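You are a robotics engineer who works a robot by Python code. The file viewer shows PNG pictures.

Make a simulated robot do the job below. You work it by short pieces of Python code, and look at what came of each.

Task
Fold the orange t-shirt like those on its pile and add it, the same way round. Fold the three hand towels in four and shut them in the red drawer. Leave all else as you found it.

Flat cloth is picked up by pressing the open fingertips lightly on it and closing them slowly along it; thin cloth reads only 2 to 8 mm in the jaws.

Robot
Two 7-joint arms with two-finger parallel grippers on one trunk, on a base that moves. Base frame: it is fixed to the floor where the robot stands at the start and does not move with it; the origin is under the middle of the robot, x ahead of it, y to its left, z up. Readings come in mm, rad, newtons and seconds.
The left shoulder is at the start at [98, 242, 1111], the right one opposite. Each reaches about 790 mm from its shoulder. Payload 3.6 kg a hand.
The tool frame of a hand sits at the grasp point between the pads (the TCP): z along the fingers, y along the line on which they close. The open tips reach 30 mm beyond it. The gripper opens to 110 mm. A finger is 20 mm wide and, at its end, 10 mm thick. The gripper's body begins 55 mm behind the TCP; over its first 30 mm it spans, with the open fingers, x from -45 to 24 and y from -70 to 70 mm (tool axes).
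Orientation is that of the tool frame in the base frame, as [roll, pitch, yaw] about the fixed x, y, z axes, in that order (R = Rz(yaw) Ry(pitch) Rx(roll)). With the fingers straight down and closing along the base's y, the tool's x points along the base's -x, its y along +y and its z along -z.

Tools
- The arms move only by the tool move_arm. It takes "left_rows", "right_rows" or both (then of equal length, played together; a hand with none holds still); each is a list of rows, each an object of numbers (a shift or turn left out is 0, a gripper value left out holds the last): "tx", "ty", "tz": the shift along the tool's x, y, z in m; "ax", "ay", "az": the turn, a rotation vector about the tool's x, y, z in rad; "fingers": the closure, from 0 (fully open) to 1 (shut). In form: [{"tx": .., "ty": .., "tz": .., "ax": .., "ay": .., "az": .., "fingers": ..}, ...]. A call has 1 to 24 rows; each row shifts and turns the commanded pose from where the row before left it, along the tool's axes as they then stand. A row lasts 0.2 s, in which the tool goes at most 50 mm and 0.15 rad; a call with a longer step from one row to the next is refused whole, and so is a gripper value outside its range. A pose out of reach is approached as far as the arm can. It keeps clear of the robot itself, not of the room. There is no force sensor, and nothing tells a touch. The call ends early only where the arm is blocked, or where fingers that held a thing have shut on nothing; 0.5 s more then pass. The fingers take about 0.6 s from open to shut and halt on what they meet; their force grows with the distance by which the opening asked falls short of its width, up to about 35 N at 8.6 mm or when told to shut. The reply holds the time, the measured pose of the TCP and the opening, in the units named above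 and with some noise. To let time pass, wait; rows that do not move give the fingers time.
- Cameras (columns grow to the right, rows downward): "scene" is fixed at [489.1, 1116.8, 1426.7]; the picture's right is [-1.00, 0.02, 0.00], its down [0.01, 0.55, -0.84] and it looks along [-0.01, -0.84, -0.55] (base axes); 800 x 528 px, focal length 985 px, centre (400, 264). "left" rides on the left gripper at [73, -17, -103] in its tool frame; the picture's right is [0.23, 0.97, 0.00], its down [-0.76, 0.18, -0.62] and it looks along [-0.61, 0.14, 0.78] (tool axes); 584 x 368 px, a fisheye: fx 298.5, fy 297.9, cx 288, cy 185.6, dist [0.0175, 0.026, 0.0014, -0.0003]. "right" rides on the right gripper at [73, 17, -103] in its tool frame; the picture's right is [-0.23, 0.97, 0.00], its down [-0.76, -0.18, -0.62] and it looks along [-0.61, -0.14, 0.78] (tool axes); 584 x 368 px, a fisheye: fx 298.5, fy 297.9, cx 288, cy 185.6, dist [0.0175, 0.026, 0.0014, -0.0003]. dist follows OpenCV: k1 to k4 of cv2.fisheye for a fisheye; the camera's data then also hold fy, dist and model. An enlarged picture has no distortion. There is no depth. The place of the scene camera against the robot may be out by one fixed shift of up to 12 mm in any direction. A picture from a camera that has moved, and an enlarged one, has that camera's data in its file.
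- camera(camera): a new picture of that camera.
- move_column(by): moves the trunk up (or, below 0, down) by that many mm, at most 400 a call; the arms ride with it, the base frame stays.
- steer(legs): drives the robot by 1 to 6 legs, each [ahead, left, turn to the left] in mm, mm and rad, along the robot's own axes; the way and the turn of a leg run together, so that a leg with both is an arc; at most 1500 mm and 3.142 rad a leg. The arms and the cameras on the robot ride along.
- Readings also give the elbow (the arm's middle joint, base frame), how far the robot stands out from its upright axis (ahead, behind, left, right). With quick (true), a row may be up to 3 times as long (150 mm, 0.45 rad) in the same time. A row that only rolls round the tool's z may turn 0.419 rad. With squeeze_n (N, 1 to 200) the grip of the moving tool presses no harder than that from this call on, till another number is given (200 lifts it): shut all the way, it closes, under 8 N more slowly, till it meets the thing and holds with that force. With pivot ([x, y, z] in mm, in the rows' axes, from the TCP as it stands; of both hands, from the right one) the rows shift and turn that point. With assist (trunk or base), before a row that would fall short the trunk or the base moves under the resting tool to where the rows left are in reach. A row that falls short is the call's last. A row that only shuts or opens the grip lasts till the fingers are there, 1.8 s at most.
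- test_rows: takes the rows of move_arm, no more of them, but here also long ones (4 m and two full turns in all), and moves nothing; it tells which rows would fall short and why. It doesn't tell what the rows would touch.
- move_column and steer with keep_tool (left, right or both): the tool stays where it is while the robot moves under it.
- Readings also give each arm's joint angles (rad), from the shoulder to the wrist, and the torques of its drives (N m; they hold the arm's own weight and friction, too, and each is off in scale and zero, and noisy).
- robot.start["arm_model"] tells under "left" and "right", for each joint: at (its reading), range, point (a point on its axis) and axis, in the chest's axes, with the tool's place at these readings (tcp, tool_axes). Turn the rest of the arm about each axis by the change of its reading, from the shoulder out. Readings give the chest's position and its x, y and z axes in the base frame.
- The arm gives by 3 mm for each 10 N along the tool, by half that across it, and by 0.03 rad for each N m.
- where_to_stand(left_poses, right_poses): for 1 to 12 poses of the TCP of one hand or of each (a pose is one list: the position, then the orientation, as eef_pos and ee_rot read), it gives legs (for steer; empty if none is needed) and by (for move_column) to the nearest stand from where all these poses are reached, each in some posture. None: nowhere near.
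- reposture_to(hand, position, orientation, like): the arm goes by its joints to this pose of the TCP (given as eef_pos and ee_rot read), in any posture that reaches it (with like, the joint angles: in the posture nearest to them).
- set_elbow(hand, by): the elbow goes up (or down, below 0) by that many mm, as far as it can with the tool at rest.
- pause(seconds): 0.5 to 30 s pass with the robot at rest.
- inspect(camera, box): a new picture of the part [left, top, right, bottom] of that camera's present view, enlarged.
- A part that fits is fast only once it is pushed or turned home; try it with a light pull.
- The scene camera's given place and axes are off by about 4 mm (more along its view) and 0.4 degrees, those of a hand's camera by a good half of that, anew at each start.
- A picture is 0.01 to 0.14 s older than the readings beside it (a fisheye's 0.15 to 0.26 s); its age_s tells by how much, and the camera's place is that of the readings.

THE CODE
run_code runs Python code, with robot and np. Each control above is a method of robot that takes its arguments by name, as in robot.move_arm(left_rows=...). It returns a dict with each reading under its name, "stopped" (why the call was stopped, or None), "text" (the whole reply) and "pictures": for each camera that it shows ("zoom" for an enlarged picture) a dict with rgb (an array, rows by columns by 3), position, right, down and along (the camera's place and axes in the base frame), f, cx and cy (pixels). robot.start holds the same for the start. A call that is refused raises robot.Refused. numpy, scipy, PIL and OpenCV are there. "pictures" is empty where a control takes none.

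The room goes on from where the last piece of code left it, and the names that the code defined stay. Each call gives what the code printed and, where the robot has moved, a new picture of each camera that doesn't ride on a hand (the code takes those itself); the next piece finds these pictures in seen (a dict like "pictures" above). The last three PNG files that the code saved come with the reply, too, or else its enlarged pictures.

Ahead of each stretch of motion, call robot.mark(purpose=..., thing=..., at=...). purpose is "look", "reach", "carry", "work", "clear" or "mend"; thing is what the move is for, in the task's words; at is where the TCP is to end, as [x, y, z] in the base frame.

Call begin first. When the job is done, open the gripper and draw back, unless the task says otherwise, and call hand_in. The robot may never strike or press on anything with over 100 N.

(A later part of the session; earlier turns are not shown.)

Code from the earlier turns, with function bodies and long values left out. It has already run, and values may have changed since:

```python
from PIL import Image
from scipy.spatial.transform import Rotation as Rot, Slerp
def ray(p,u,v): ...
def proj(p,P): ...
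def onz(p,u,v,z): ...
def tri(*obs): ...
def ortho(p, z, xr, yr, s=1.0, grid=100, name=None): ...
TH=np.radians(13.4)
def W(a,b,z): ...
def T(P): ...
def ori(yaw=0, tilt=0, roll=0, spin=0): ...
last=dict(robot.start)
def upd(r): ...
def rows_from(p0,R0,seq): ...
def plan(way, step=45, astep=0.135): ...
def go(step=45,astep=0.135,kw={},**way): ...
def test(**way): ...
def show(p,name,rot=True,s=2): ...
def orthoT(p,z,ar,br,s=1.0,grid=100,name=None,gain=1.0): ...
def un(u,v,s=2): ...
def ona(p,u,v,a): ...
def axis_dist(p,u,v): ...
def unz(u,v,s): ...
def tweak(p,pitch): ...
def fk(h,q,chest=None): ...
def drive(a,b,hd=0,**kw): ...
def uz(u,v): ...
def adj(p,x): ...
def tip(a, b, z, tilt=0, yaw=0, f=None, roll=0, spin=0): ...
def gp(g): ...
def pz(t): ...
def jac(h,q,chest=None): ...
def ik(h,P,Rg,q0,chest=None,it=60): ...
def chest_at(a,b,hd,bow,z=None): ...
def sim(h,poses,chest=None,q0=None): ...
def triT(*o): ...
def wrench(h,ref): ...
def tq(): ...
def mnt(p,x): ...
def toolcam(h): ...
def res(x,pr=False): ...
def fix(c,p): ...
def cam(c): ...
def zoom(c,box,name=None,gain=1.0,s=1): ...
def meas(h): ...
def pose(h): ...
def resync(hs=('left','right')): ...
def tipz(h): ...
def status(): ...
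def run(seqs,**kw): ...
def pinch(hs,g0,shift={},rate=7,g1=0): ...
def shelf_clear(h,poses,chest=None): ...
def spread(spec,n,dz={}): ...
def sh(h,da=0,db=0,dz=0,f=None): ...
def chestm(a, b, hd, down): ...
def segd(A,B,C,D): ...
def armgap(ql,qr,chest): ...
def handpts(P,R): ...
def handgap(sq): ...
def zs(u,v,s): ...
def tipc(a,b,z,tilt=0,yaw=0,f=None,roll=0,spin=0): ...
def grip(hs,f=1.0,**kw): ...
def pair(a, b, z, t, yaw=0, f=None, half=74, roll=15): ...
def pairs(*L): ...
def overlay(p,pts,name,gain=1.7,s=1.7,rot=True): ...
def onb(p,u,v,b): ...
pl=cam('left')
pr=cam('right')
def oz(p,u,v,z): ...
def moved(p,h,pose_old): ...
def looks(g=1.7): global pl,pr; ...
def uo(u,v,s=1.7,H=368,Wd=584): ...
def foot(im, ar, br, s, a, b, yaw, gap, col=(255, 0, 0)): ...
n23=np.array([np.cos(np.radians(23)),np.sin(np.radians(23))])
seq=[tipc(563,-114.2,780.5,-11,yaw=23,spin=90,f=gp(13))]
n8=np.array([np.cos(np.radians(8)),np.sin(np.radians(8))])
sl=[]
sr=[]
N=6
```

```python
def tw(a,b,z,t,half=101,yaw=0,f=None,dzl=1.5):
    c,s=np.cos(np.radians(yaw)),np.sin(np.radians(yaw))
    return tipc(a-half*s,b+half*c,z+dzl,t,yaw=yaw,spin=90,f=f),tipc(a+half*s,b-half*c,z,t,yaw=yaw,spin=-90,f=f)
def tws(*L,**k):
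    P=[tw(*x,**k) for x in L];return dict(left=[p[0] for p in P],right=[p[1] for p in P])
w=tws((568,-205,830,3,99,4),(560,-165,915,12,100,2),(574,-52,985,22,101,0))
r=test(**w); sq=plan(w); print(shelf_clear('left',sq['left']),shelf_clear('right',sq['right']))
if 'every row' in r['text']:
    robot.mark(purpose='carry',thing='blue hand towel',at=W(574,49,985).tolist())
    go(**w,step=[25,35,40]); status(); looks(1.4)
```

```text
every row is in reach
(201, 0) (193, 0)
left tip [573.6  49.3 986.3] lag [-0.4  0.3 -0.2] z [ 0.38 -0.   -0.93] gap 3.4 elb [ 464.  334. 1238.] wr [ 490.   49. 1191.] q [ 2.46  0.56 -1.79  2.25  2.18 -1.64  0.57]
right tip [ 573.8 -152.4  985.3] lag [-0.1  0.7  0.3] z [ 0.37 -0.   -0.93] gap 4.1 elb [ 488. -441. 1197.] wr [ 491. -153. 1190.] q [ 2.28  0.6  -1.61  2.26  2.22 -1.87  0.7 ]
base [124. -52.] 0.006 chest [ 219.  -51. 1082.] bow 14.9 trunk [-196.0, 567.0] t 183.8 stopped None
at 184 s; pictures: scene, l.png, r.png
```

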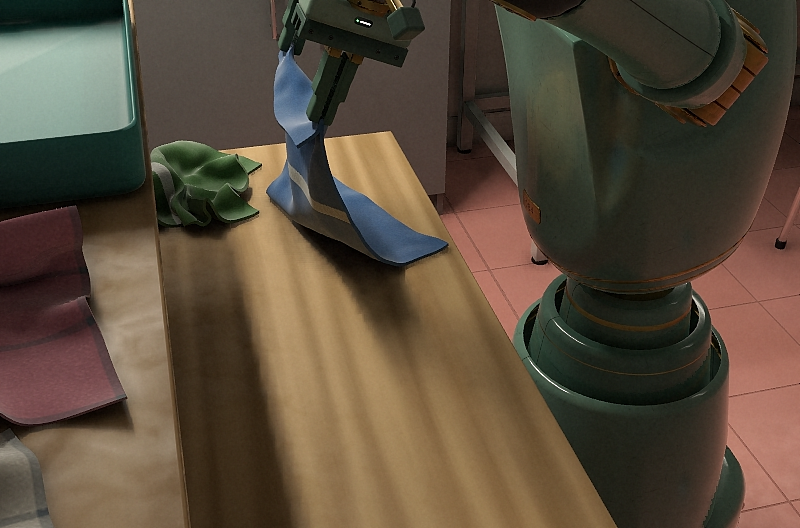

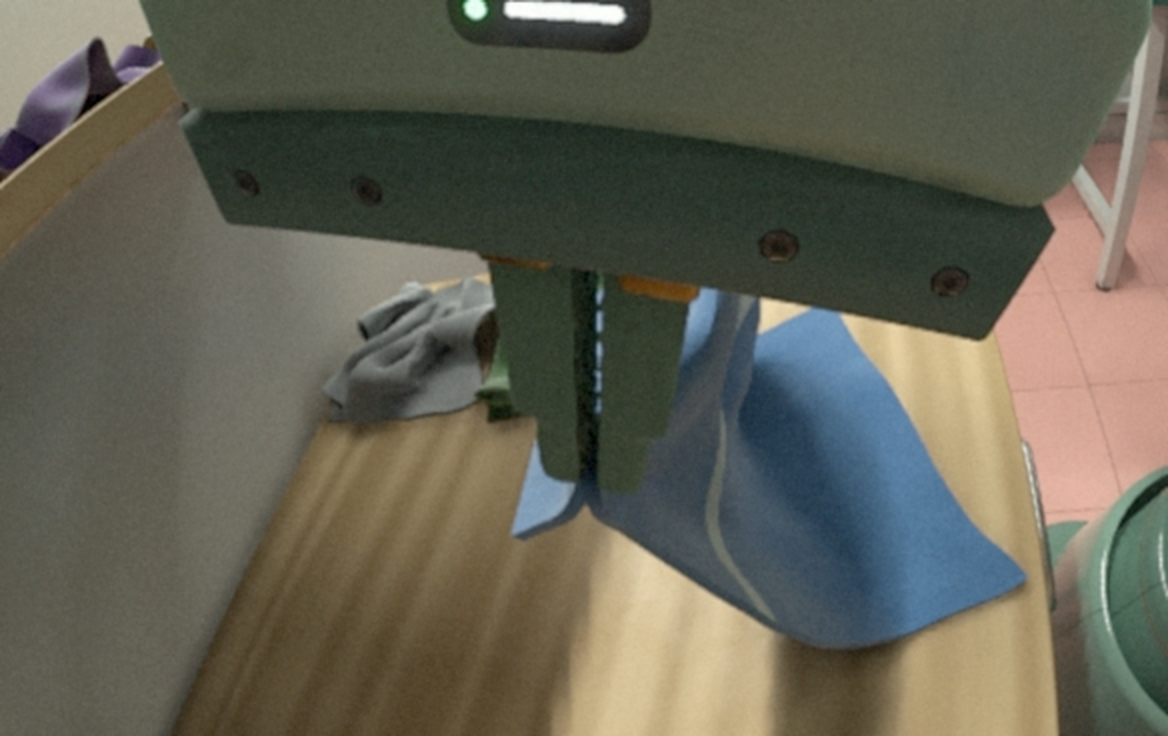

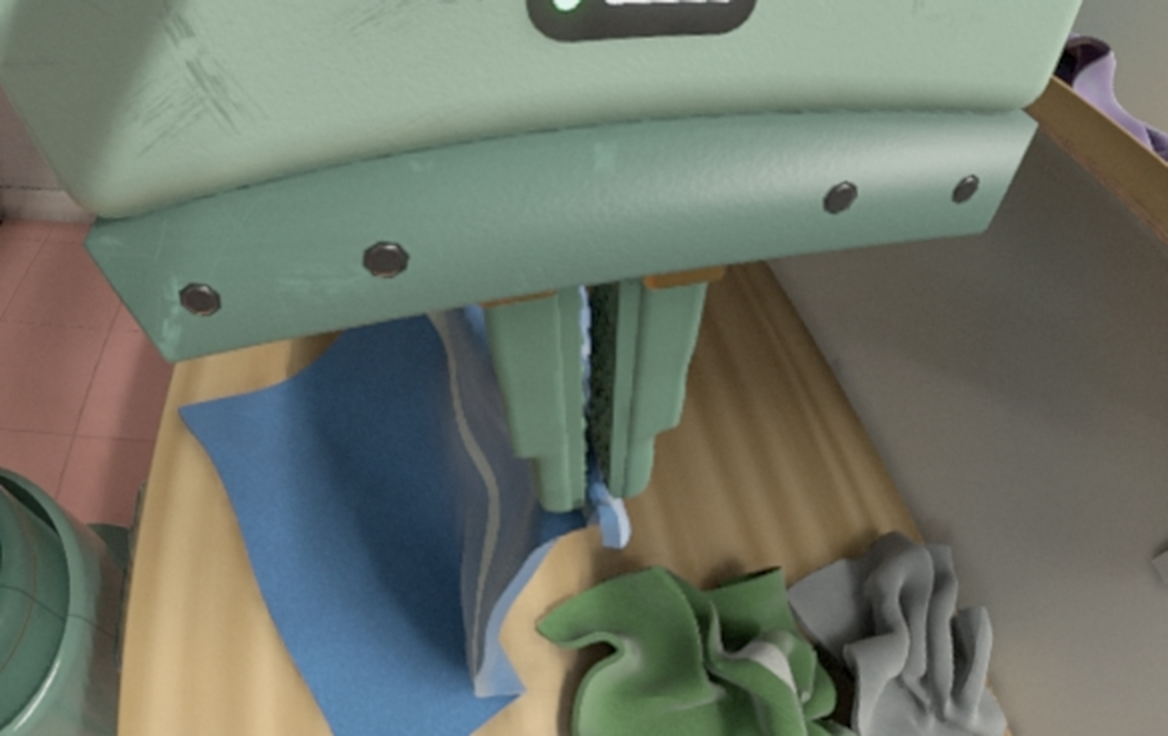

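```python
ps=cam('scene')
print('BL',oz(pl,*un(1025,578),781),oz(pr,*un(180,408),781),oz(ps,448,243,781),'BR',oz(pl,*un(825,309),781))
print('stripe L',triT((pl,*un(772,620)),(ps,352,227)))
print('cuff L corner',triT((pl,*un(514,537)),(ps,298,146)))
z2=zoom('scene',[240,30,470,280],'z2.png',gain=1.4,s=1.5)
zl=zoom('left',[240,60,380,180],'zl.png',gain=1.4,s=1.)
zr=zoom('right',[220,60,360,180],'zr.png',gain=1.4,s=1.)
```

```text
BL [420.   7. 781.] [414.   7. 781.] [416.  -0. 781.] BR [ 531. -204.  781.]
stripe L (array([546.2,  51.1, 854.2]), [1.1, 1.1])
cuff L corner (array([603.2,  67.6, 970.2]), [1.3, 1.3])
at 185 s; pictures: z2.png, zl.png, zr.png
```

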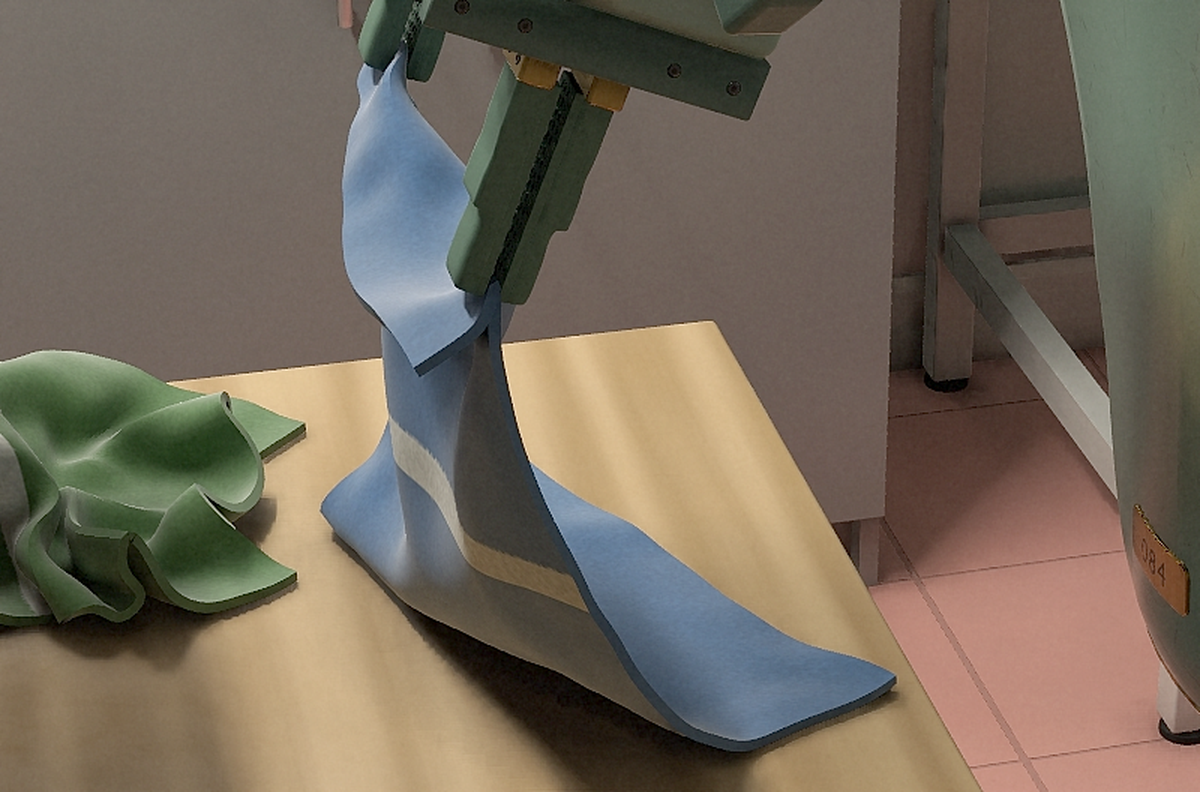

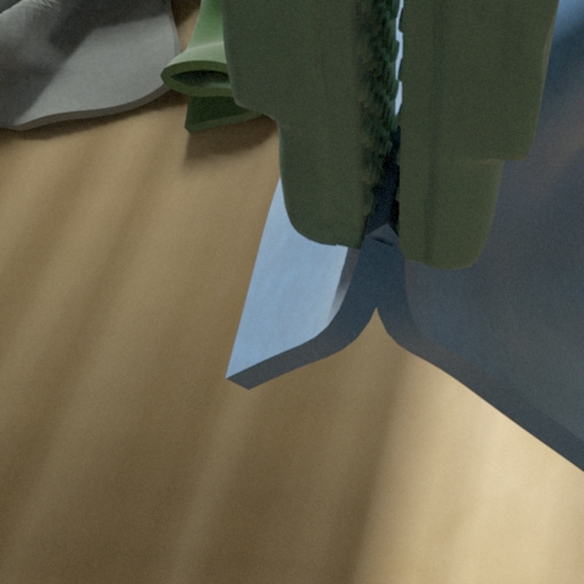

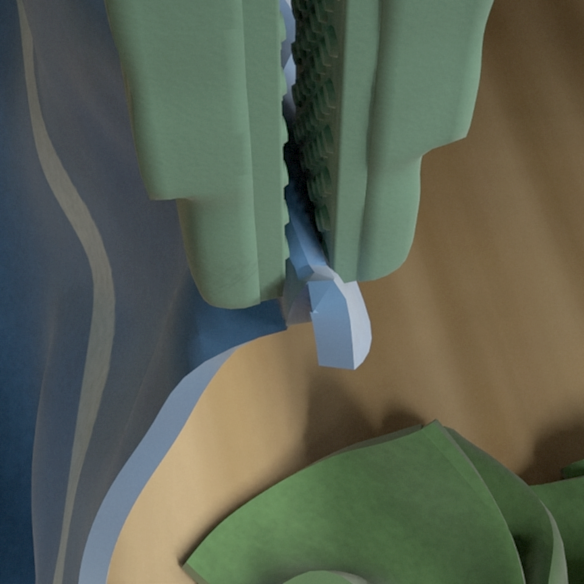

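```python
def tw2(a,b,z,t,yaw=90,half=101,dl=(0,0,0),f=None):
    l,r=tw(a,b,z,t,half,yaw,f); return (l[0]+W(*dl),l[1],f),r
path=[tw2(492,300,1070,30,50,dl=(0,0,-12)),tw2(495,405,1115,35,dl=(0,0,-18)),tw2(495,350,1060,30,dl=(0,0,-18)),tw2(495,215,945,15,dl=(0,0,-18)),tw2(495,290,900,20,dl=(0,-12,-12)),tw2(495,370,800,25,dl=(0,-18,0))]
for base in [(50,140,12)]:
    ch=chestm(*base,196)
    # start pose after the drive
    x,y,h0=last['robot x, y, heading']; dth=TH+np.radians(base[2])-h0; Rz=Rot.from_euler('z',dth).as_matrix()
    for i,h in enumerate(('left','right')):
        print(h); sim(h,[p[i] for p in path],ch)
```

```text
left
left [ 405.  353. 1085.] err 0 worst 0 q [ 2.92  0.43 -1.96  2.24  2.59 -1.78  1.17] elb [ 228.  532. 1335.] wr [ 344.  281. 1250.] d 315.0
left [ 394.  388. 1123.] err 32 worst 32 q [ 2.96  0.35 -2.13  2.08  2.86 -2.06  1.72] elb [ 229.  511. 1345.] wr [ 394.  289. 1259.] d 355.0
left [ 394.  335. 1069.] err 14 worst 22 q [ 2.96  0.18 -2.14  2.09  2.86 -1.77  1.67] elb [ 244.  461. 1354.] wr [ 390.  246. 1226.] d 353.0
left [394. 207. 957.] err 0 worst 4 q [ 2.55 -0.04 -1.92  1.98  2.62 -1.53  1.95] elb [ 351.  411. 1276.] wr [ 394.  158. 1141.] d 379.0
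left [394. 268. 918.] err 0 worst 0 q [ 2.5   0.03 -2.05  2.11  2.46 -1.49  1.97] elb [ 359.  437. 1263.] wr [ 394.  203. 1096.] d 347.0
left [394. 339. 829.] err 0 worst 0 q [ 2.32  0.07 -2.3   2.19  2.11 -1.4   2.05] elb [ 386.  459. 1210.] wr [ 394.  259. 1001.] d 328.0
right
right [ 560.  224. 1096.] err 0 worst 0 q [ 2.07  0.44 -1.26  1.84  2.12 -1.85 -0.21] elb [ 508. -120. 1159.] wr [ 499.  151. 1261.] d 410.0
right [ 596.  388. 1140.] err 0 worst 0 q [ 2.01 -0.14 -0.98  0.89  2.13 -1.87 -1.27] elb [ 486.   54. 1150.] wr [ 596.  279. 1295.] d 567.0
right [ 596.  335. 1086.] err 0 worst 0 q [ 1.89  0.05 -1.04  1.21  2.16 -1.92 -1.15] elb [ 511.    1. 1112.] wr [ 596.  240. 1251.] d 527.0
right [596. 207. 974.] err 0 worst 0 q [ 1.73  0.39 -1.19  1.61  2.22 -2.04 -1.05] elb [ 520. -104. 1061.] wr [ 596.  158. 1157.] d 458.0
right [596. 280. 928.] err 0 worst 0 q [ 1.6   0.21 -1.15  1.47  1.98 -1.9  -1.14] elb [ 516.  -49. 1020.] wr [ 596.  215. 1107.] d 484.0
right [596. 357. 827.] err 0 worst 0 q [ 1.39 -0.   -1.15  1.2   1.62 -1.62 -1.4 ] elb [485.  13. 958.] wr [596. 277. 999.] d 528.0
at 185 s; pictures: none, as the robot has not moved
```

```python
def simq(h,poses,chest,q0):
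    q=np.array(q0,float);p,R,_,_=fk(h,q,chest);worst=0;dm=[];marg=9
    rng=np.array([j['range'] for j in robot.start['arm_model'][h]['joints']]) if 'joints' in robot.start['arm_model'][h] else None
    for P,Rg,*_ in poses:
        n=int(max(np.linalg.norm(P-p)/60,Rot.from_matrix(R.T@Rg).magnitude()/0.25))+1;w=Rot.from_matrix(R.T@Rg).as_rotvec()
        for j in range(1,n+1):
            q,e,pts=ik(h,p+(P-p)*j/n,R@Rot.from_rotvec(w*j/n).as_matrix(),q,chest);worst=max(worst,e);dm.append(np.linalg.norm(pts[5]-pts[1]))
            if rng is not None: marg=min(marg,(q-rng[:,0]).min(),(rng[:,1]-q).min())
        p,R=P,Rg
    return round(worst),round(min(dm)),round(max(dm)),round(marg,2)
am=robot.start['arm_model']['left']; print(am.keys() if isinstance(am,dict) else type(am))
print([j['range'] for j in am['joints']] if 'joints' in am else am)
path=[tw2(492,300,1050,45,50,dl=(0,0,-12)),tw2(495,405,1112,55,dl=(0,0,-18)),tw2(495,350,1060,45,dl=(0,0,-18)),tw2(495,215,945,20,dl=(0,0,-18)),tw2(495,290,900,20,dl=(0,-12,-12)),tw2(495,370,800,25,dl=(0,-18,0))]
for base in [(50,140,12),(20,160,12),(50,170,0),(20,200,0),(0,170,15)]:
  for dn in (196,270):
    ch=chestm(*base,dn)
    print(base,dn,[simq(h,[p[i] for p in path],ch,last[h+'_joint angles']) for i,h in enumerate(('left','right'))])
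```

```text
dict_keys(['at', 'range', 'point', 'axis', 'slides', 'tcp', 'tool_axes'])
{'at': [1.18805, 1.50674, -0.52116, 2.43212, 2.82237, -2.41676, 1.88181], 'range': [[-1.15192, 2.96706], [-0.40143, 2.56563], [-2.56563, 2.56563], [0.03491, 2.51327], [-2.86234, 2.86234], [-2.86234, 2.86234], [-3.00197, 3.00197]], 'point': [[19.4, 173.4, 0.2], [19.4, 241.5, 0.2], [24.9, 334.9, -2.0], [60.8, 551.9, 10.9], [122.2, 498.5, 63.0], [213.5, 346.1, 145.5], [225.3, 346.1, 91.8]], 'axis': [[0.0, -1.0, -0.0002], [0.373, -0.0002, 0.9278], [-0.0593, -0.998, 0.0237], [0.6173, -0.0553, -0.7848], [-0.466, 0.7779, -0.4214], [-0.9129, 0.2645, 0.311], [-0.2152, 0.0002, 0.9766]], 'slides': [False, False, False, False, False, False, False], 'tcp': [254.4, 346.1, -40.0], 'tool_axes': [[-0.9766, -0.0007, -0.2152], [-0.0007, 1.0, -0.0003], [0.2152, -0.0002, -0.9766]]}
(50, 140, 12) 196 [(37, 283, 390, 9), (0, 315, 528, 9)]
(50, 140, 12) 270 [(0, 280, 404, 9), (0, 315, 569, 9)]
(20, 160, 12) 196 [(31, 304, 426, 9), (0, 317, 538, 9)]
(20, 160, 12) 270 [(0, 302, 440, 9), (0, 318, 579, 9)]
(50, 170, 0) 196 [(66, 254, 363, 9), (0, 321, 563, 9)]
(50, 170, 0) 270 [(3, 250, 378, 9), (4, 319, 596, 9)]
(20, 200, 0) 196 [(62, 290, 404, 9), (0, 324, 570, 9)]
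(20, 200, 0) 270 [(21, 287, 420, 9), (6, 322, 602, 9)]
(0, 170, 15) 196 [(38, 315, 459, 9), (0, 319, 534, 9)]
(0, 170, 15) 270 [(0, 313, 473, 9), (0, 317, 577, 9)]
at 185 s; pictures: none, as the robot has not moved
```

```python
robot.mark(purpose='carry',thing='blue hand towel',at=W(394,387,1112).tolist())
upd(robot.move_column(by=74)); resync()
drive(30,160,14); resync(); status()
w=dict(left=[p[0] for p in path],right=[p[1] for p in path]); r=test(**w)
sq=plan(w); print(shelf_clear('left',sq['left']),shelf_clear('right',sq['right']),min(handgap(sq)))
```

```text
left tip [ 444.3  361.9 1060. ] lag [0. 0. 0.] z [ 0.37  0.09 -0.93] gap 3.4 elb [ 248.  604. 1312.] wr [ 364.  342. 1264.] q [ 2.37  0.55 -1.84  2.16  2.14 -1.6   0.48]
right tip [ 490.5  165.7 1058.8] lag [0. 0. 0.] z [ 0.36  0.09 -0.93] gap 4.1 elb [ 435. -140. 1296.] wr [ 411.  146. 1264.] q [ 2.31  0.58 -1.77  2.17  2.15 -1.68  0.52]
base [ 29. 158.] 0.239 chest [  94.  175. 1158.] bow 10.1 trunk [-271.0, 492.0] t 188.8 stopped None
every row is in reach
(322, 0) (154, 0) 101
at 189 s; pictures: scene
```

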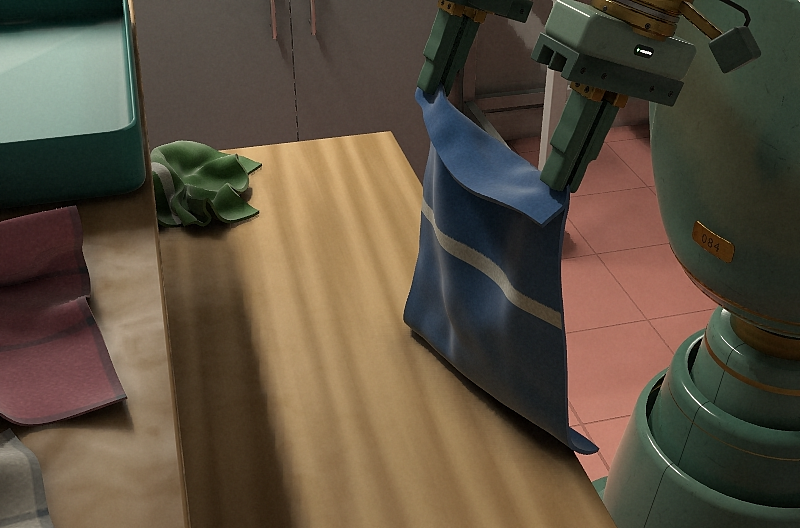

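```python
path=[tw2(488,320,1095,42,52,half=103,dl=(0,0,-12)),tw2(497,400,1118,55,half=104,dl=(0,0,-18))]
w=dict(left=[p[0] for p in path],right=[p[1] for p in path]); r=test(**w)
ql=sim('left',w['left']); qr=sim('right',w['right']); print(armgap(ql,qr,None))
if 'every row' in r['text']:
    go(**w); status(); looks(1.4)
```

```text
every row is in reach
left [ 394.  368. 1107.] err 0 worst 0 q [ 2.74  0.19 -2.08  2.24  2.29 -1.69  1.36] elb [ 223.  490. 1408.] wr [ 316.  267. 1248.] d 314.0
left [ 393.  375. 1119.] err 0 worst 0 q [ 2.86 -0.22 -2.35  1.9   2.84 -1.88  1.63] elb [ 224.  364. 1413.] wr [ 393.  220. 1228.] d 397.0
right [ 557.  241. 1117.] err 0 worst 0 q [ 1.95  0.62 -1.47  1.97  1.7  -1.37 -0.4 ] elb [ 465. -145. 1213.] wr [ 479.  141. 1258.] d 380.0
right [ 601.  375. 1135.] err 0 worst 0 q [ 1.7   0.24 -1.18  1.26  2.06 -1.18 -1.63] elb [ 482.  -27. 1152.] wr [ 601.  220. 1244.] d 519.0
[[188, 208], [188, 208]]
left tip [ 392.3  402.  1101.8] lag [-0.8  1.9  0.2] z [ 0.    0.82 -0.57] gap 3.2 elb [ 250.  406. 1400.] wr [ 391.  221. 1228.] q [ 2.72 -0.1  -2.24  1.91  2.84 -2.11  1.86]
right tip [ 600.6  400.3 1118.4] lag [-0.4  0.3  0.5] z [ 0.    0.82 -0.57] gap 4.1 elb [ 482.  -27. 1152.] wr [ 600.  220. 1245.] q [ 1.7   0.24 -1.18  1.26  2.06 -1.19 -1.63]
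base [ 29. 157.] 0.239 chest [  94.  176. 1158.] bow 10.1 trunk [-271.0, 492.0] t 192.7 stopped None
at 193 s; pictures: scene, l.png, r.png
```

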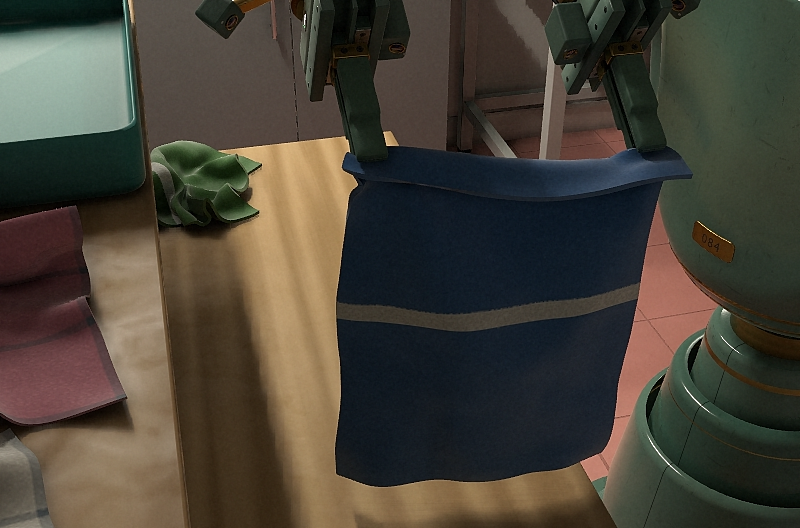

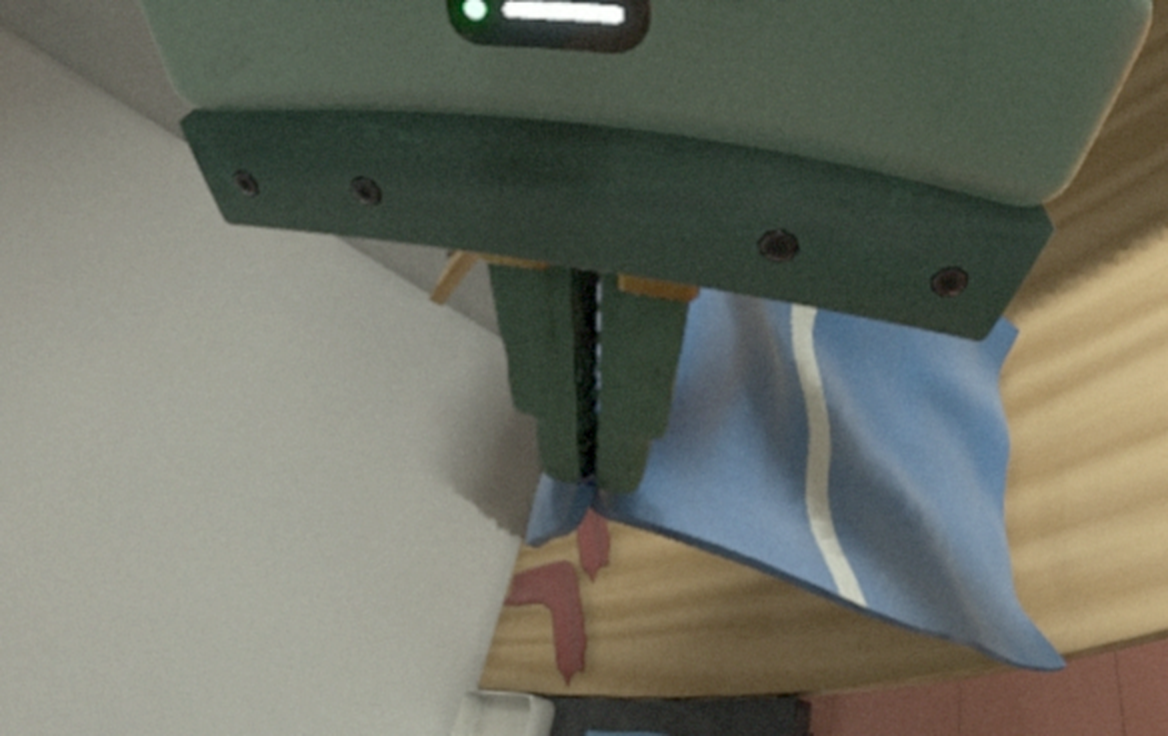

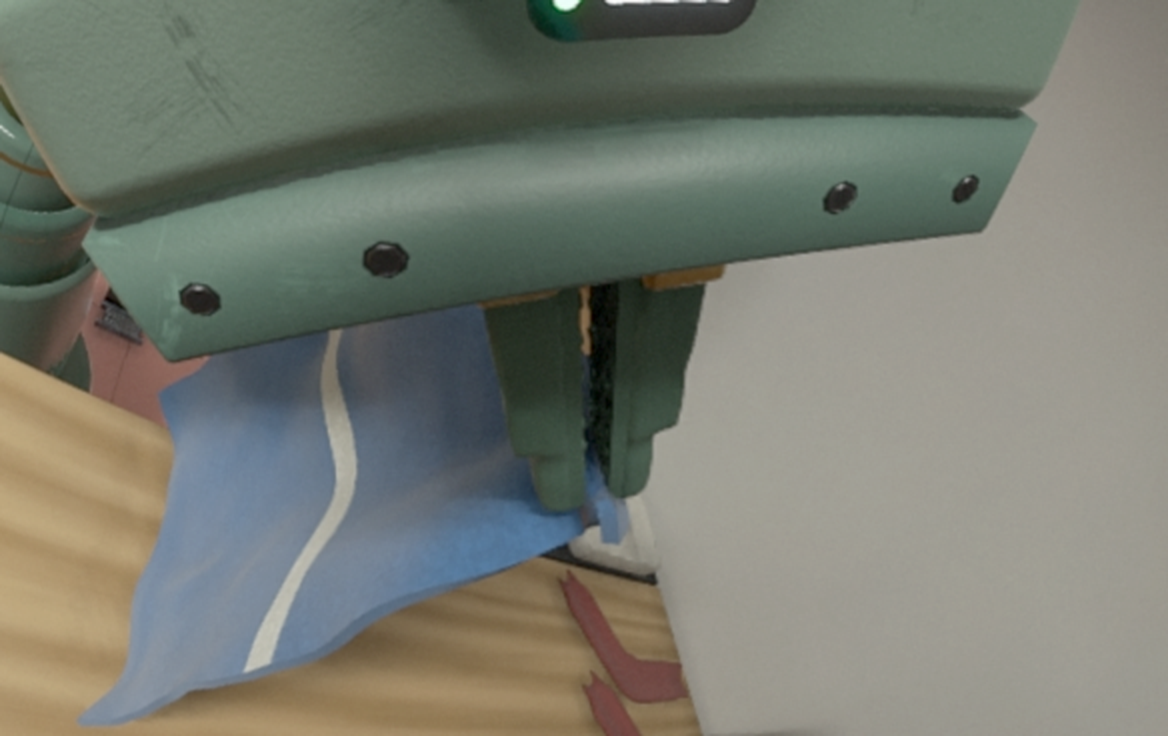

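```python
ps=cam('scene')
print('near bottom',triT((pl,*un(1063,663)),(pr,*un(160,392))))
print('far bottom',triT((pl,*un(1017,328)),(pr,*un(80,720))))
print('stripe near',triT((pl,*un(853,602)),(ps,639,291)),'far',triT((pr,*un(258,667)),(ps,337,310)))
print('cuff near',triT((pl,*un(528,543)),(ps,691,177)),'far',triT((pr,*un(610,543)),(ps,343,168)))
print(ps['position'],T(np.array(ps['position'])))
```

```text
near bottom (array([394. , 378.3, 800.4]), [1.4, 1.4])
far bottom (array([625.6, 361.4, 811.8]), [2.0, 2.0])
stripe near (array([389.2, 406.3, 981.1]), [0.5, 0.5]) far (array([624. , 381. , 987.9]), [1.1, 1.1])
cuff near (array([ 378.5,  437.2, 1097.6]), [2.8, 2.8]) far (array([ 620.7,  402.3, 1118.4]), [0.3, 0.3])
[ 486.06809607 1114.54658257 1425.41695956] [ 731.12915288  971.55876845 1425.41695956]
at 196 s; pictures: none, as the robot has not moved
```

```python
path=[tw2(492,315,1072,45,half=104,dl=(0,0,-16)),tw2(486,235,1022,33,half=104,dl=(0,0,-15)),tw2(484,205,975,22,half=104,dl=(0,-4,-14)),tw2(484,205,940,17,half=104,dl=(0,-8,-12))]
w=dict(left=[p[0] for p in path],right=[p[1] for p in path]); r=test(**w)
if 'every row' in r['text']:
    robot.mark(purpose='work',thing='blue hand towel',at=W(380,197,928).tolist())
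    run(w,quick=True); status(); looks(1.4)
```

```text
left hand would fall short: row 1 (row 1: joint 5 at its end (1 is at the shoulder); short by 47.0 mm and 0.087 rad; another posture of the arm reaches the last pose; with assist the robot looks for a place from which the rows are in reach)
at 196 s; pictures: scene
```

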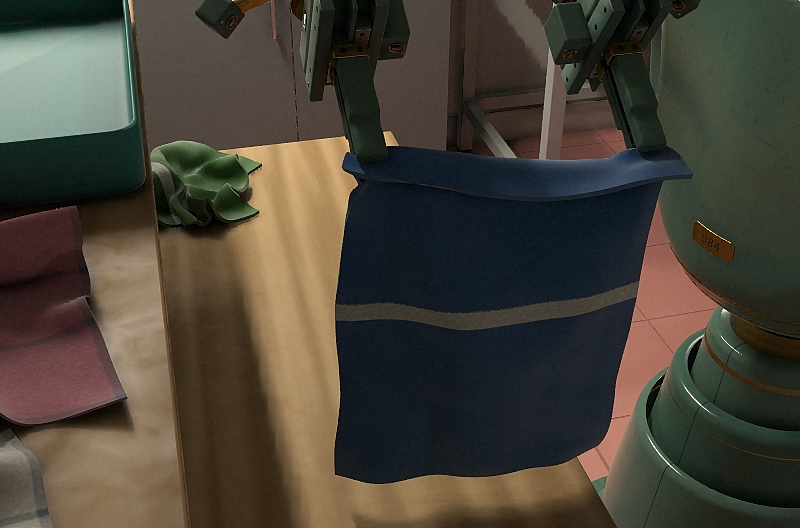

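```python
def tq_(w):
    hs=list(w); rows={h+'_rows':rows_from(*pose(h),w[h]) for h in hs}
    return robot.test_rows(**rows)['text'][:170]
cen=[(492,315,1072,(0,0,-16)),(486,235,1022,(0,0,-15)),(484,205,975,(0,-4,-14)),(484,205,940,(0,-8,-12))]
for tl,rl in [((35,20,12,10),(0,0,0,0)),((40,25,15,10),(-6,-10,-10,-8)),((45,33,22,17),(-10,-15,-15,-10)),((32,12,5,5),(0,0,0,0)),((38,22,12,10),(-10,-14,-12,-10))]:
    w=dict(left=[tipc(c[0]-104+c[3][0],c[1]+c[3][1],c[2]+1.5+c[3][2],t,yaw=90,roll=ro,spin=90) for c,t,ro in zip(cen,tl,rl)],right=[tw2(*c[:3],t,half=104)[1] for c,t in zip(cen,(45,33,22,17))])
    print(tl,rl,tq_(w))
```

```text
(35, 20, 12, 10) (0, 0, 0, 0) every row is in reach
(40, 25, 15, 10) (-6, -10, -10, -8) every row is in reach
(45, 33, 22, 17) (-10, -15, -15, -10) every row is in reach
(32, 12, 5, 5) (0, 0, 0, 0) every row is in reach
(38, 22, 12, 10) (-10, -14, -12, -10) every row is in reach
at 196 s; pictures: scene
```

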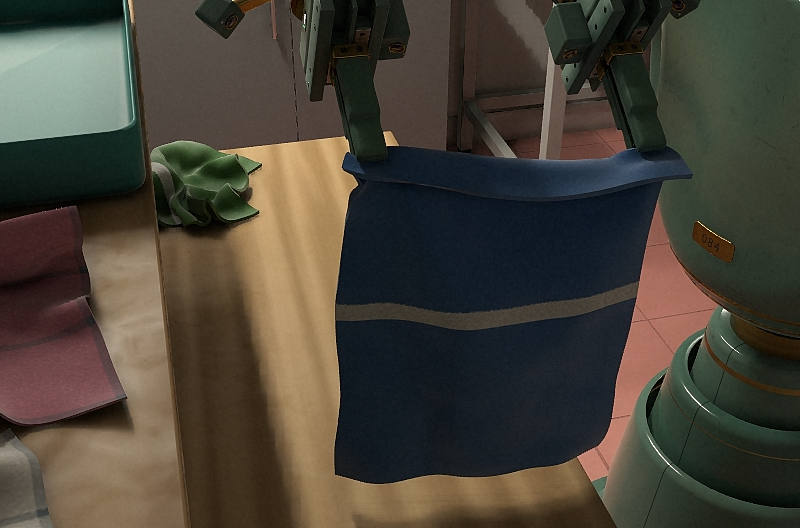

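```python
tl,rl=(39,24,14,10),(-5,-7,-6,-4)
w=dict(left=[tipc(c[0]-104+c[3][0],c[1]+c[3][1],c[2]+1.5+c[3][2],t,yaw=90,roll=ro,spin=90) for c,t,ro in zip(cen,tl,rl)],right=[tw2(*c[:3],t,half=104)[1] for c,t in zip(cen,(41,28,18,13))])
t=tq_(w); print(t)
if 'every row' in t:
    robot.mark(purpose='work',thing='blue hand towel',at=W(380,197,928).tolist())
    run(w,quick=True); status(); looks(1.4)
```

```text
every row is in reach
left tip [380.2 199.2 929.2] lag [0.  2.2 0.4] z [ 0.07  0.17 -0.98] gap 3.2 elb [ 336.  409. 1293.] wr [ 364.  161. 1147.] q [ 2.26 -0.15 -1.98  1.89  2.29 -1.39  2.  ]
right tip [587.9 206.9 939.9] lag [-0.   1.7 -0.1] z [-0.    0.23 -0.97] gap 4.1 elb [ 478. -112. 1147.] wr [ 588.  156. 1155.] q [ 1.72  0.52 -1.52  1.56  2.11 -1.65 -1.37]
base [ 29. 157.] 0.239 chest [  94.  176. 1158.] bow 10.1 trunk [-271.0, 492.0] t 197.9 stopped None
at 198 s; pictures: scene, l.png, r.png
```

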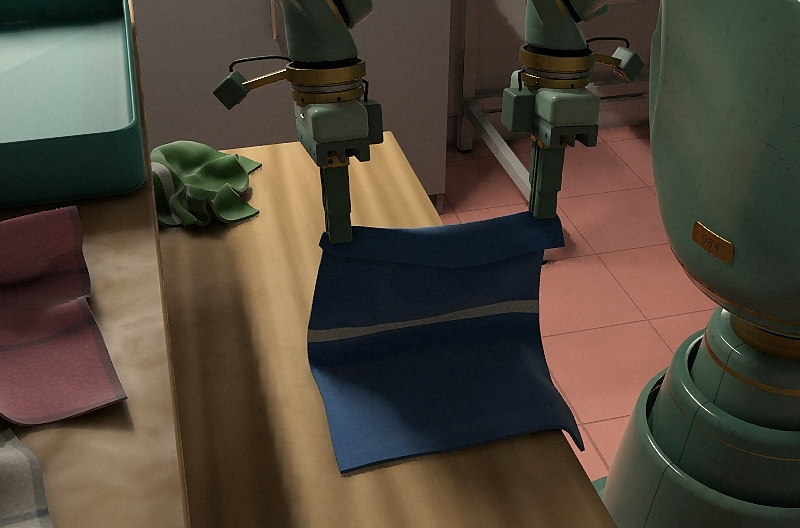

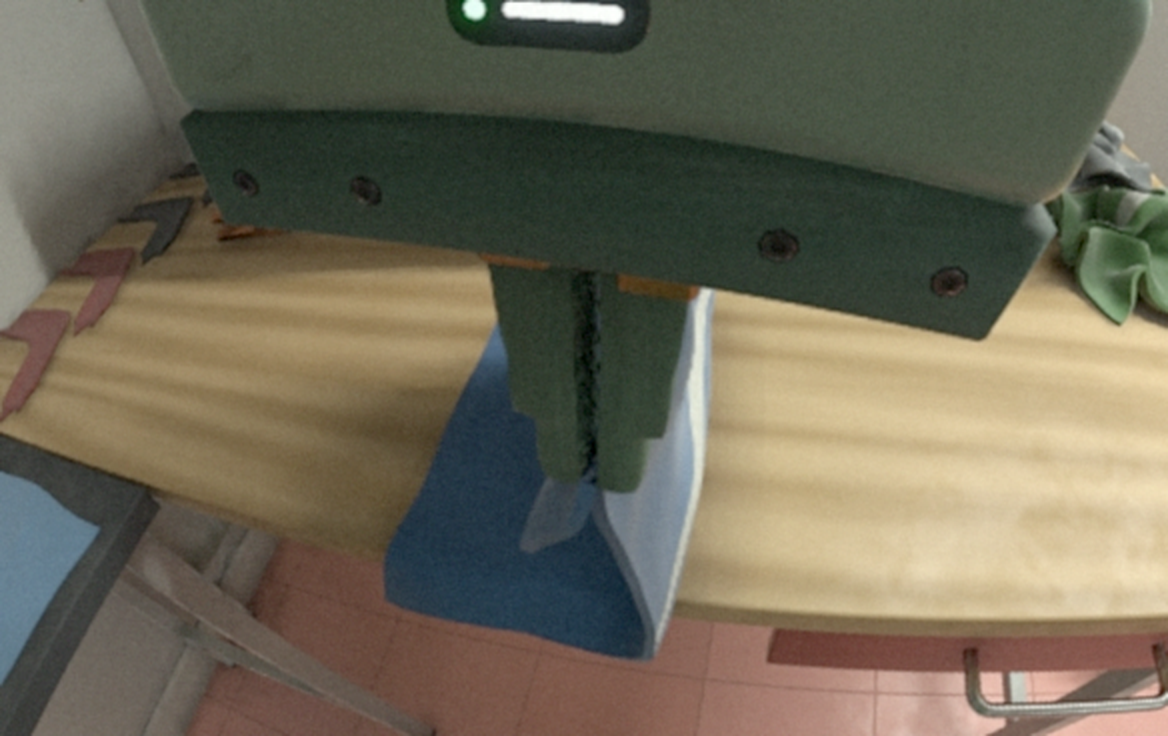

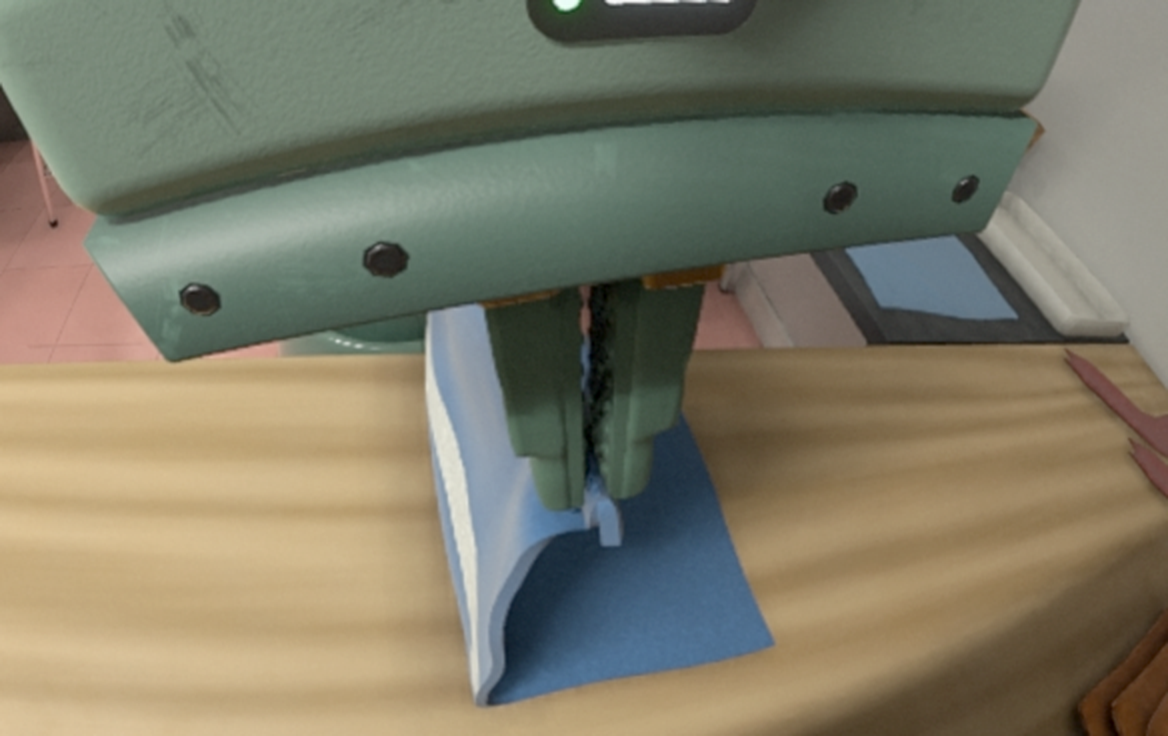

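```python
ps=cam('scene')
print('far tail',oz(pr,*un(773,644),781),oz(ps,342,470,781),triT((pr,*un(773,644)),(ps,342,470)))
print('near tail',triT((pl,*un(387,597)),(ps,583,449)),'edge cross',oz(pl,*un(398,528),781),oz(ps,563,430,781))
print('near bend',oz(pl,*un(640,657),783),'far bend',oz(pr,*un(510,702),783))
print('cuff near',triT((pl,*un(523,550)),(ps,565,246)),'far',triT((pr,*un(610,545)),(ps,321,246)))
a=orthoT(pl,781,(340,660),(140,400),s=1.6,grid=20,gain=1.3); b=orthoT(pr,781,(340,660),(140,400),s=1.6,grid=20,gain=1.3); c=orthoT(ps,781,(340,660),(140,400),s=1.6,grid=20,gain=1.5)
Image.fromarray(np.hstack([a,b,c])).save('o.png')
```

```text
far tail [618. 340. 781.] [619. 342. 781.] (array([618.6, 340.6, 779.3]), [0.7, 0.7])
near tail (array([383.5, 351.1, 757.4]), [3.2, 3.2]) edge cross [416. 349. 781.] [407. 344. 781.]
near bend [369. 200. 783.] far bend [619. 199. 783.]
cuff near (array([363.7, 220.5, 903.6]), [2.2, 2.2]) far (array([606.9, 209.5, 936. ]), [0.0, 0.0])
at 199 s; pictures: o.png
```

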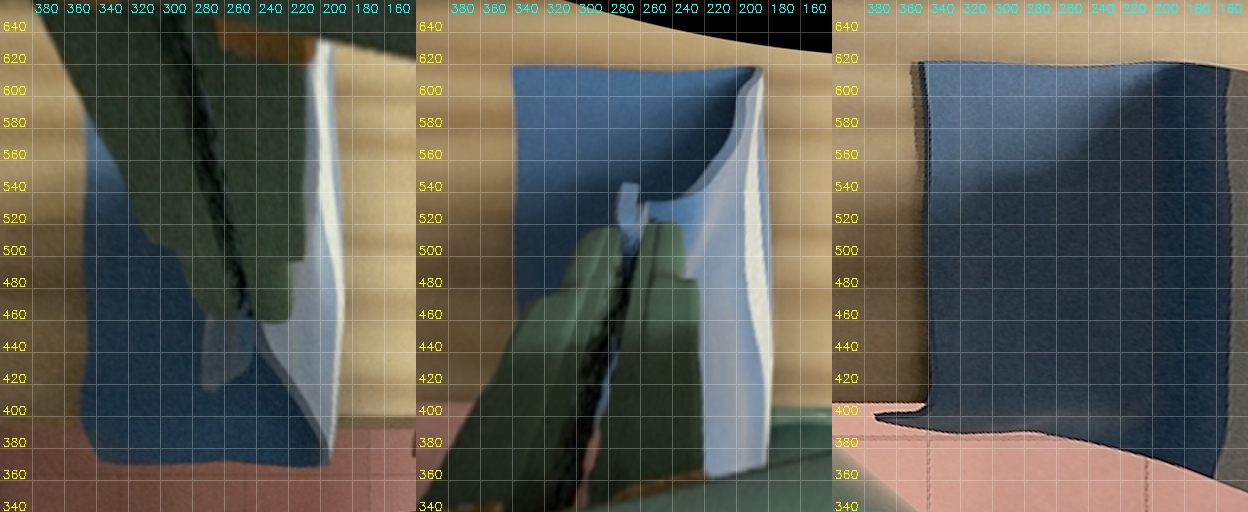

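```python
path=[tw2(491,250,890,22,half=104,dl=(0,-10,-8)),tw2(496,296,835,29,half=104,dl=(0,-14,-2)),tw2(496,314,800,32,half=104,dl=(0,-14,0))]
w=dict(left=[p[0] for p in path],right=[p[1] for p in path]); t=tq_(w); print(t)
if 'every row' in t:
    robot.mark(purpose='work',thing='blue hand towel',at=W(392,300,801).tolist())
    go(**w,step=[36,36,22]); status(); looks(1.4)
    z2=zoom('scene',[290,280,630,500],'z2.png',gain=1.7,s=1.4)
```

```text
every row is in reach
left tip [392.4 301.7 801.8] lag [0.2 1.8 0.5] z [ 0.    0.53 -0.85] gap 3.1 elb [ 368.  414. 1167.] wr [391. 186. 990.] q [ 1.84 -0.17 -2.21  1.71  2.14 -1.76  2.14]
right tip [600.  314.7 800. ] lag [0.1 0.8 0.1] z [-0.    0.53 -0.85] gap 4.1 elb [ 458.  -50. 1031.] wr [600. 198. 988.] q [ 1.32  0.3  -1.4   1.22  1.75 -1.13 -1.79]
base [ 29. 157.] 0.239 chest [  94.  175. 1158.] bow 10.1 trunk [-271.0, 492.0] t 200.7 stopped None
at 201 s; pictures: scene, l.png, r.png, z2.png
```

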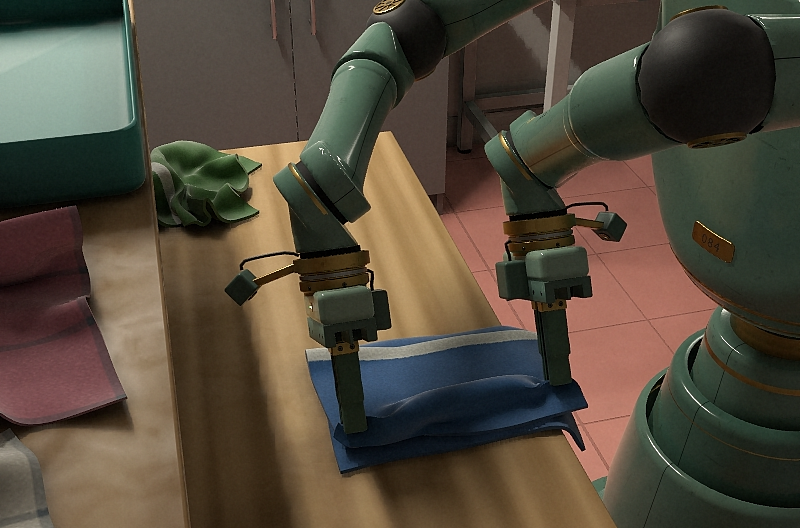

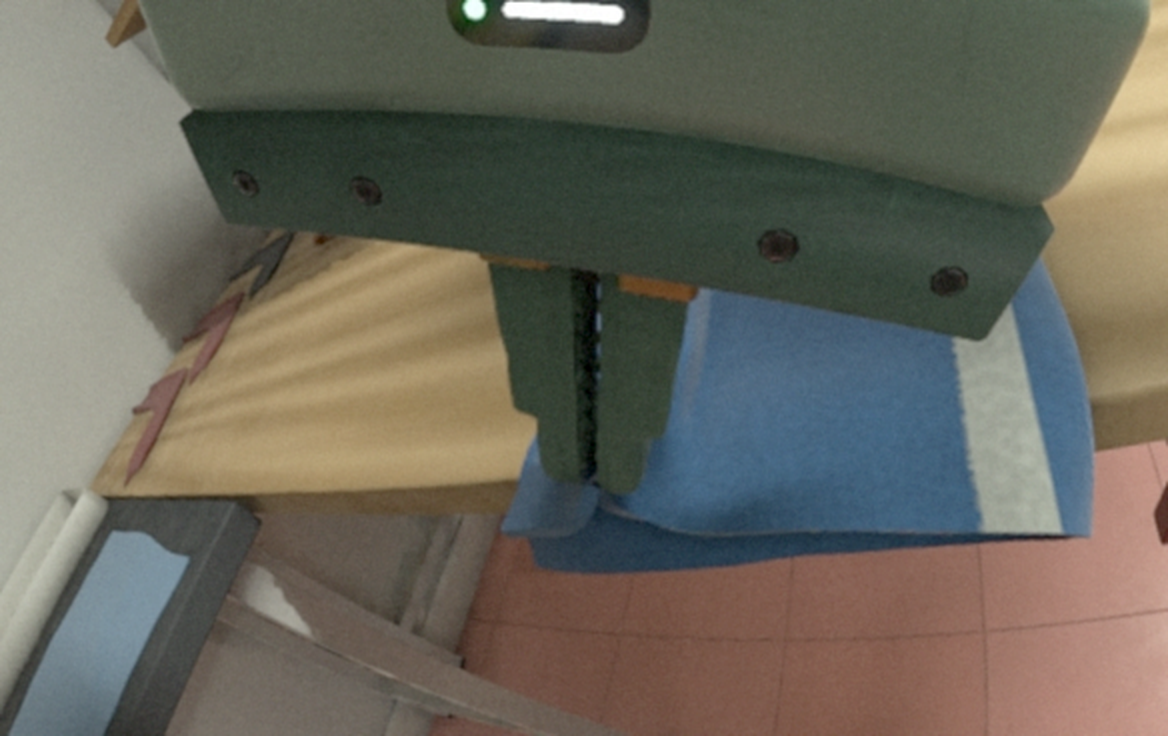

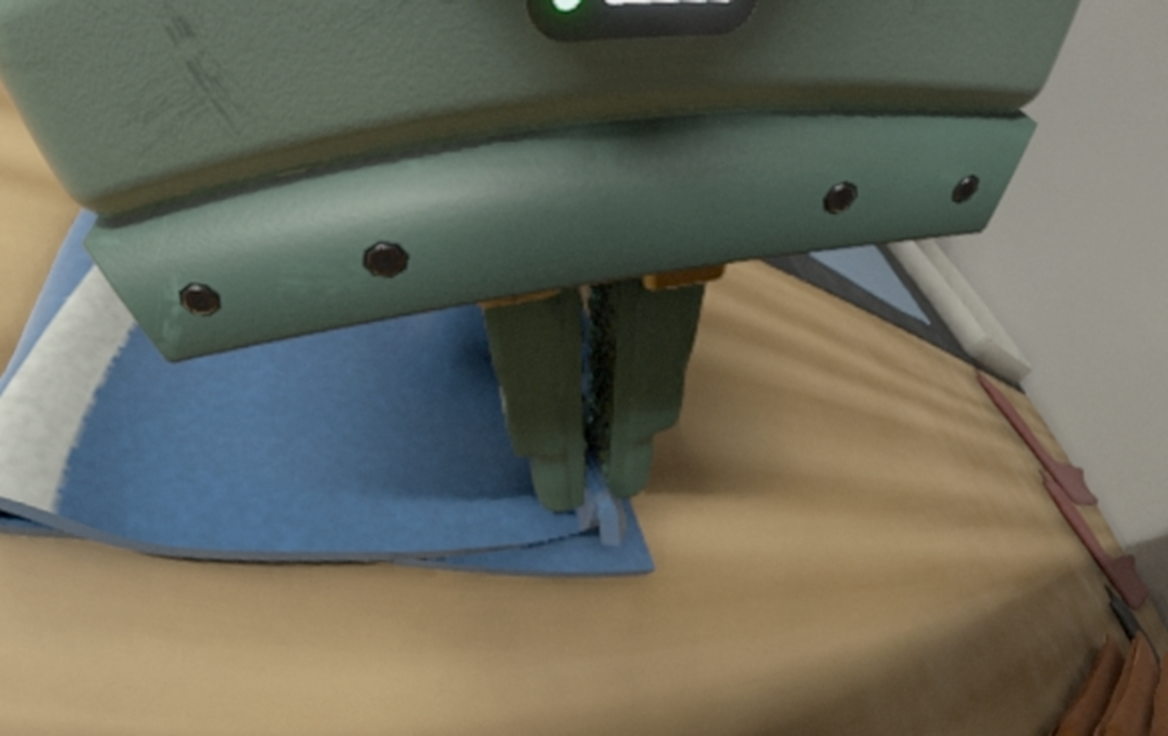

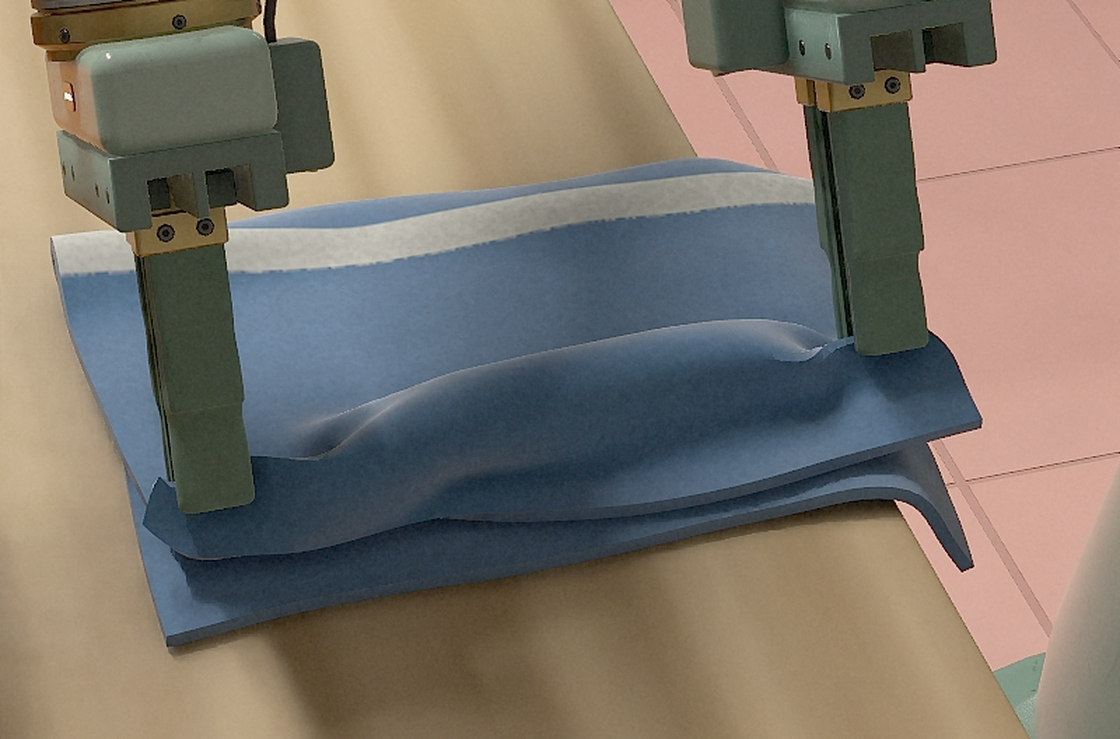

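```python
path=[tw2(497,320,820,46,half=106,dl=(0,-17,0))]
w=dict(left=[p[0] for p in path],right=[p[1] for p in path]); t=tq_(w); print(t)
if 'every row' in t:
    go(**w); status()
    z2=zoom('scene',[290,280,630,500],'z2.png',gain=1.7,s=1.4)
```

```text
every row is in reach
left tip [391.5 303.7 822.3] lag [0.4 0.7 0.9] z [ 0.    0.72 -0.7 ] gap 3.1 elb [ 364.  369. 1158.] wr [392. 146. 976.] q [ 1.82 -0.31 -2.24  1.57  2.37 -2.06  2.28]
right tip [602.7 319.9 820.9] lag [-0.1 -0.   1.1] z [-0.01  0.72 -0.7 ] gap 4.1 elb [ 446.  -79. 1009.] wr [604. 162. 975.] q [ 1.21  0.38 -1.27  1.27  1.81 -0.97 -2.01]
base [ 29. 157.] 0.239 chest [  94.  175. 1158.] bow 10.1 trunk [-271.0, 492.0] t 202.3 stopped None
at 202 s; pictures: scene, z2.png
```

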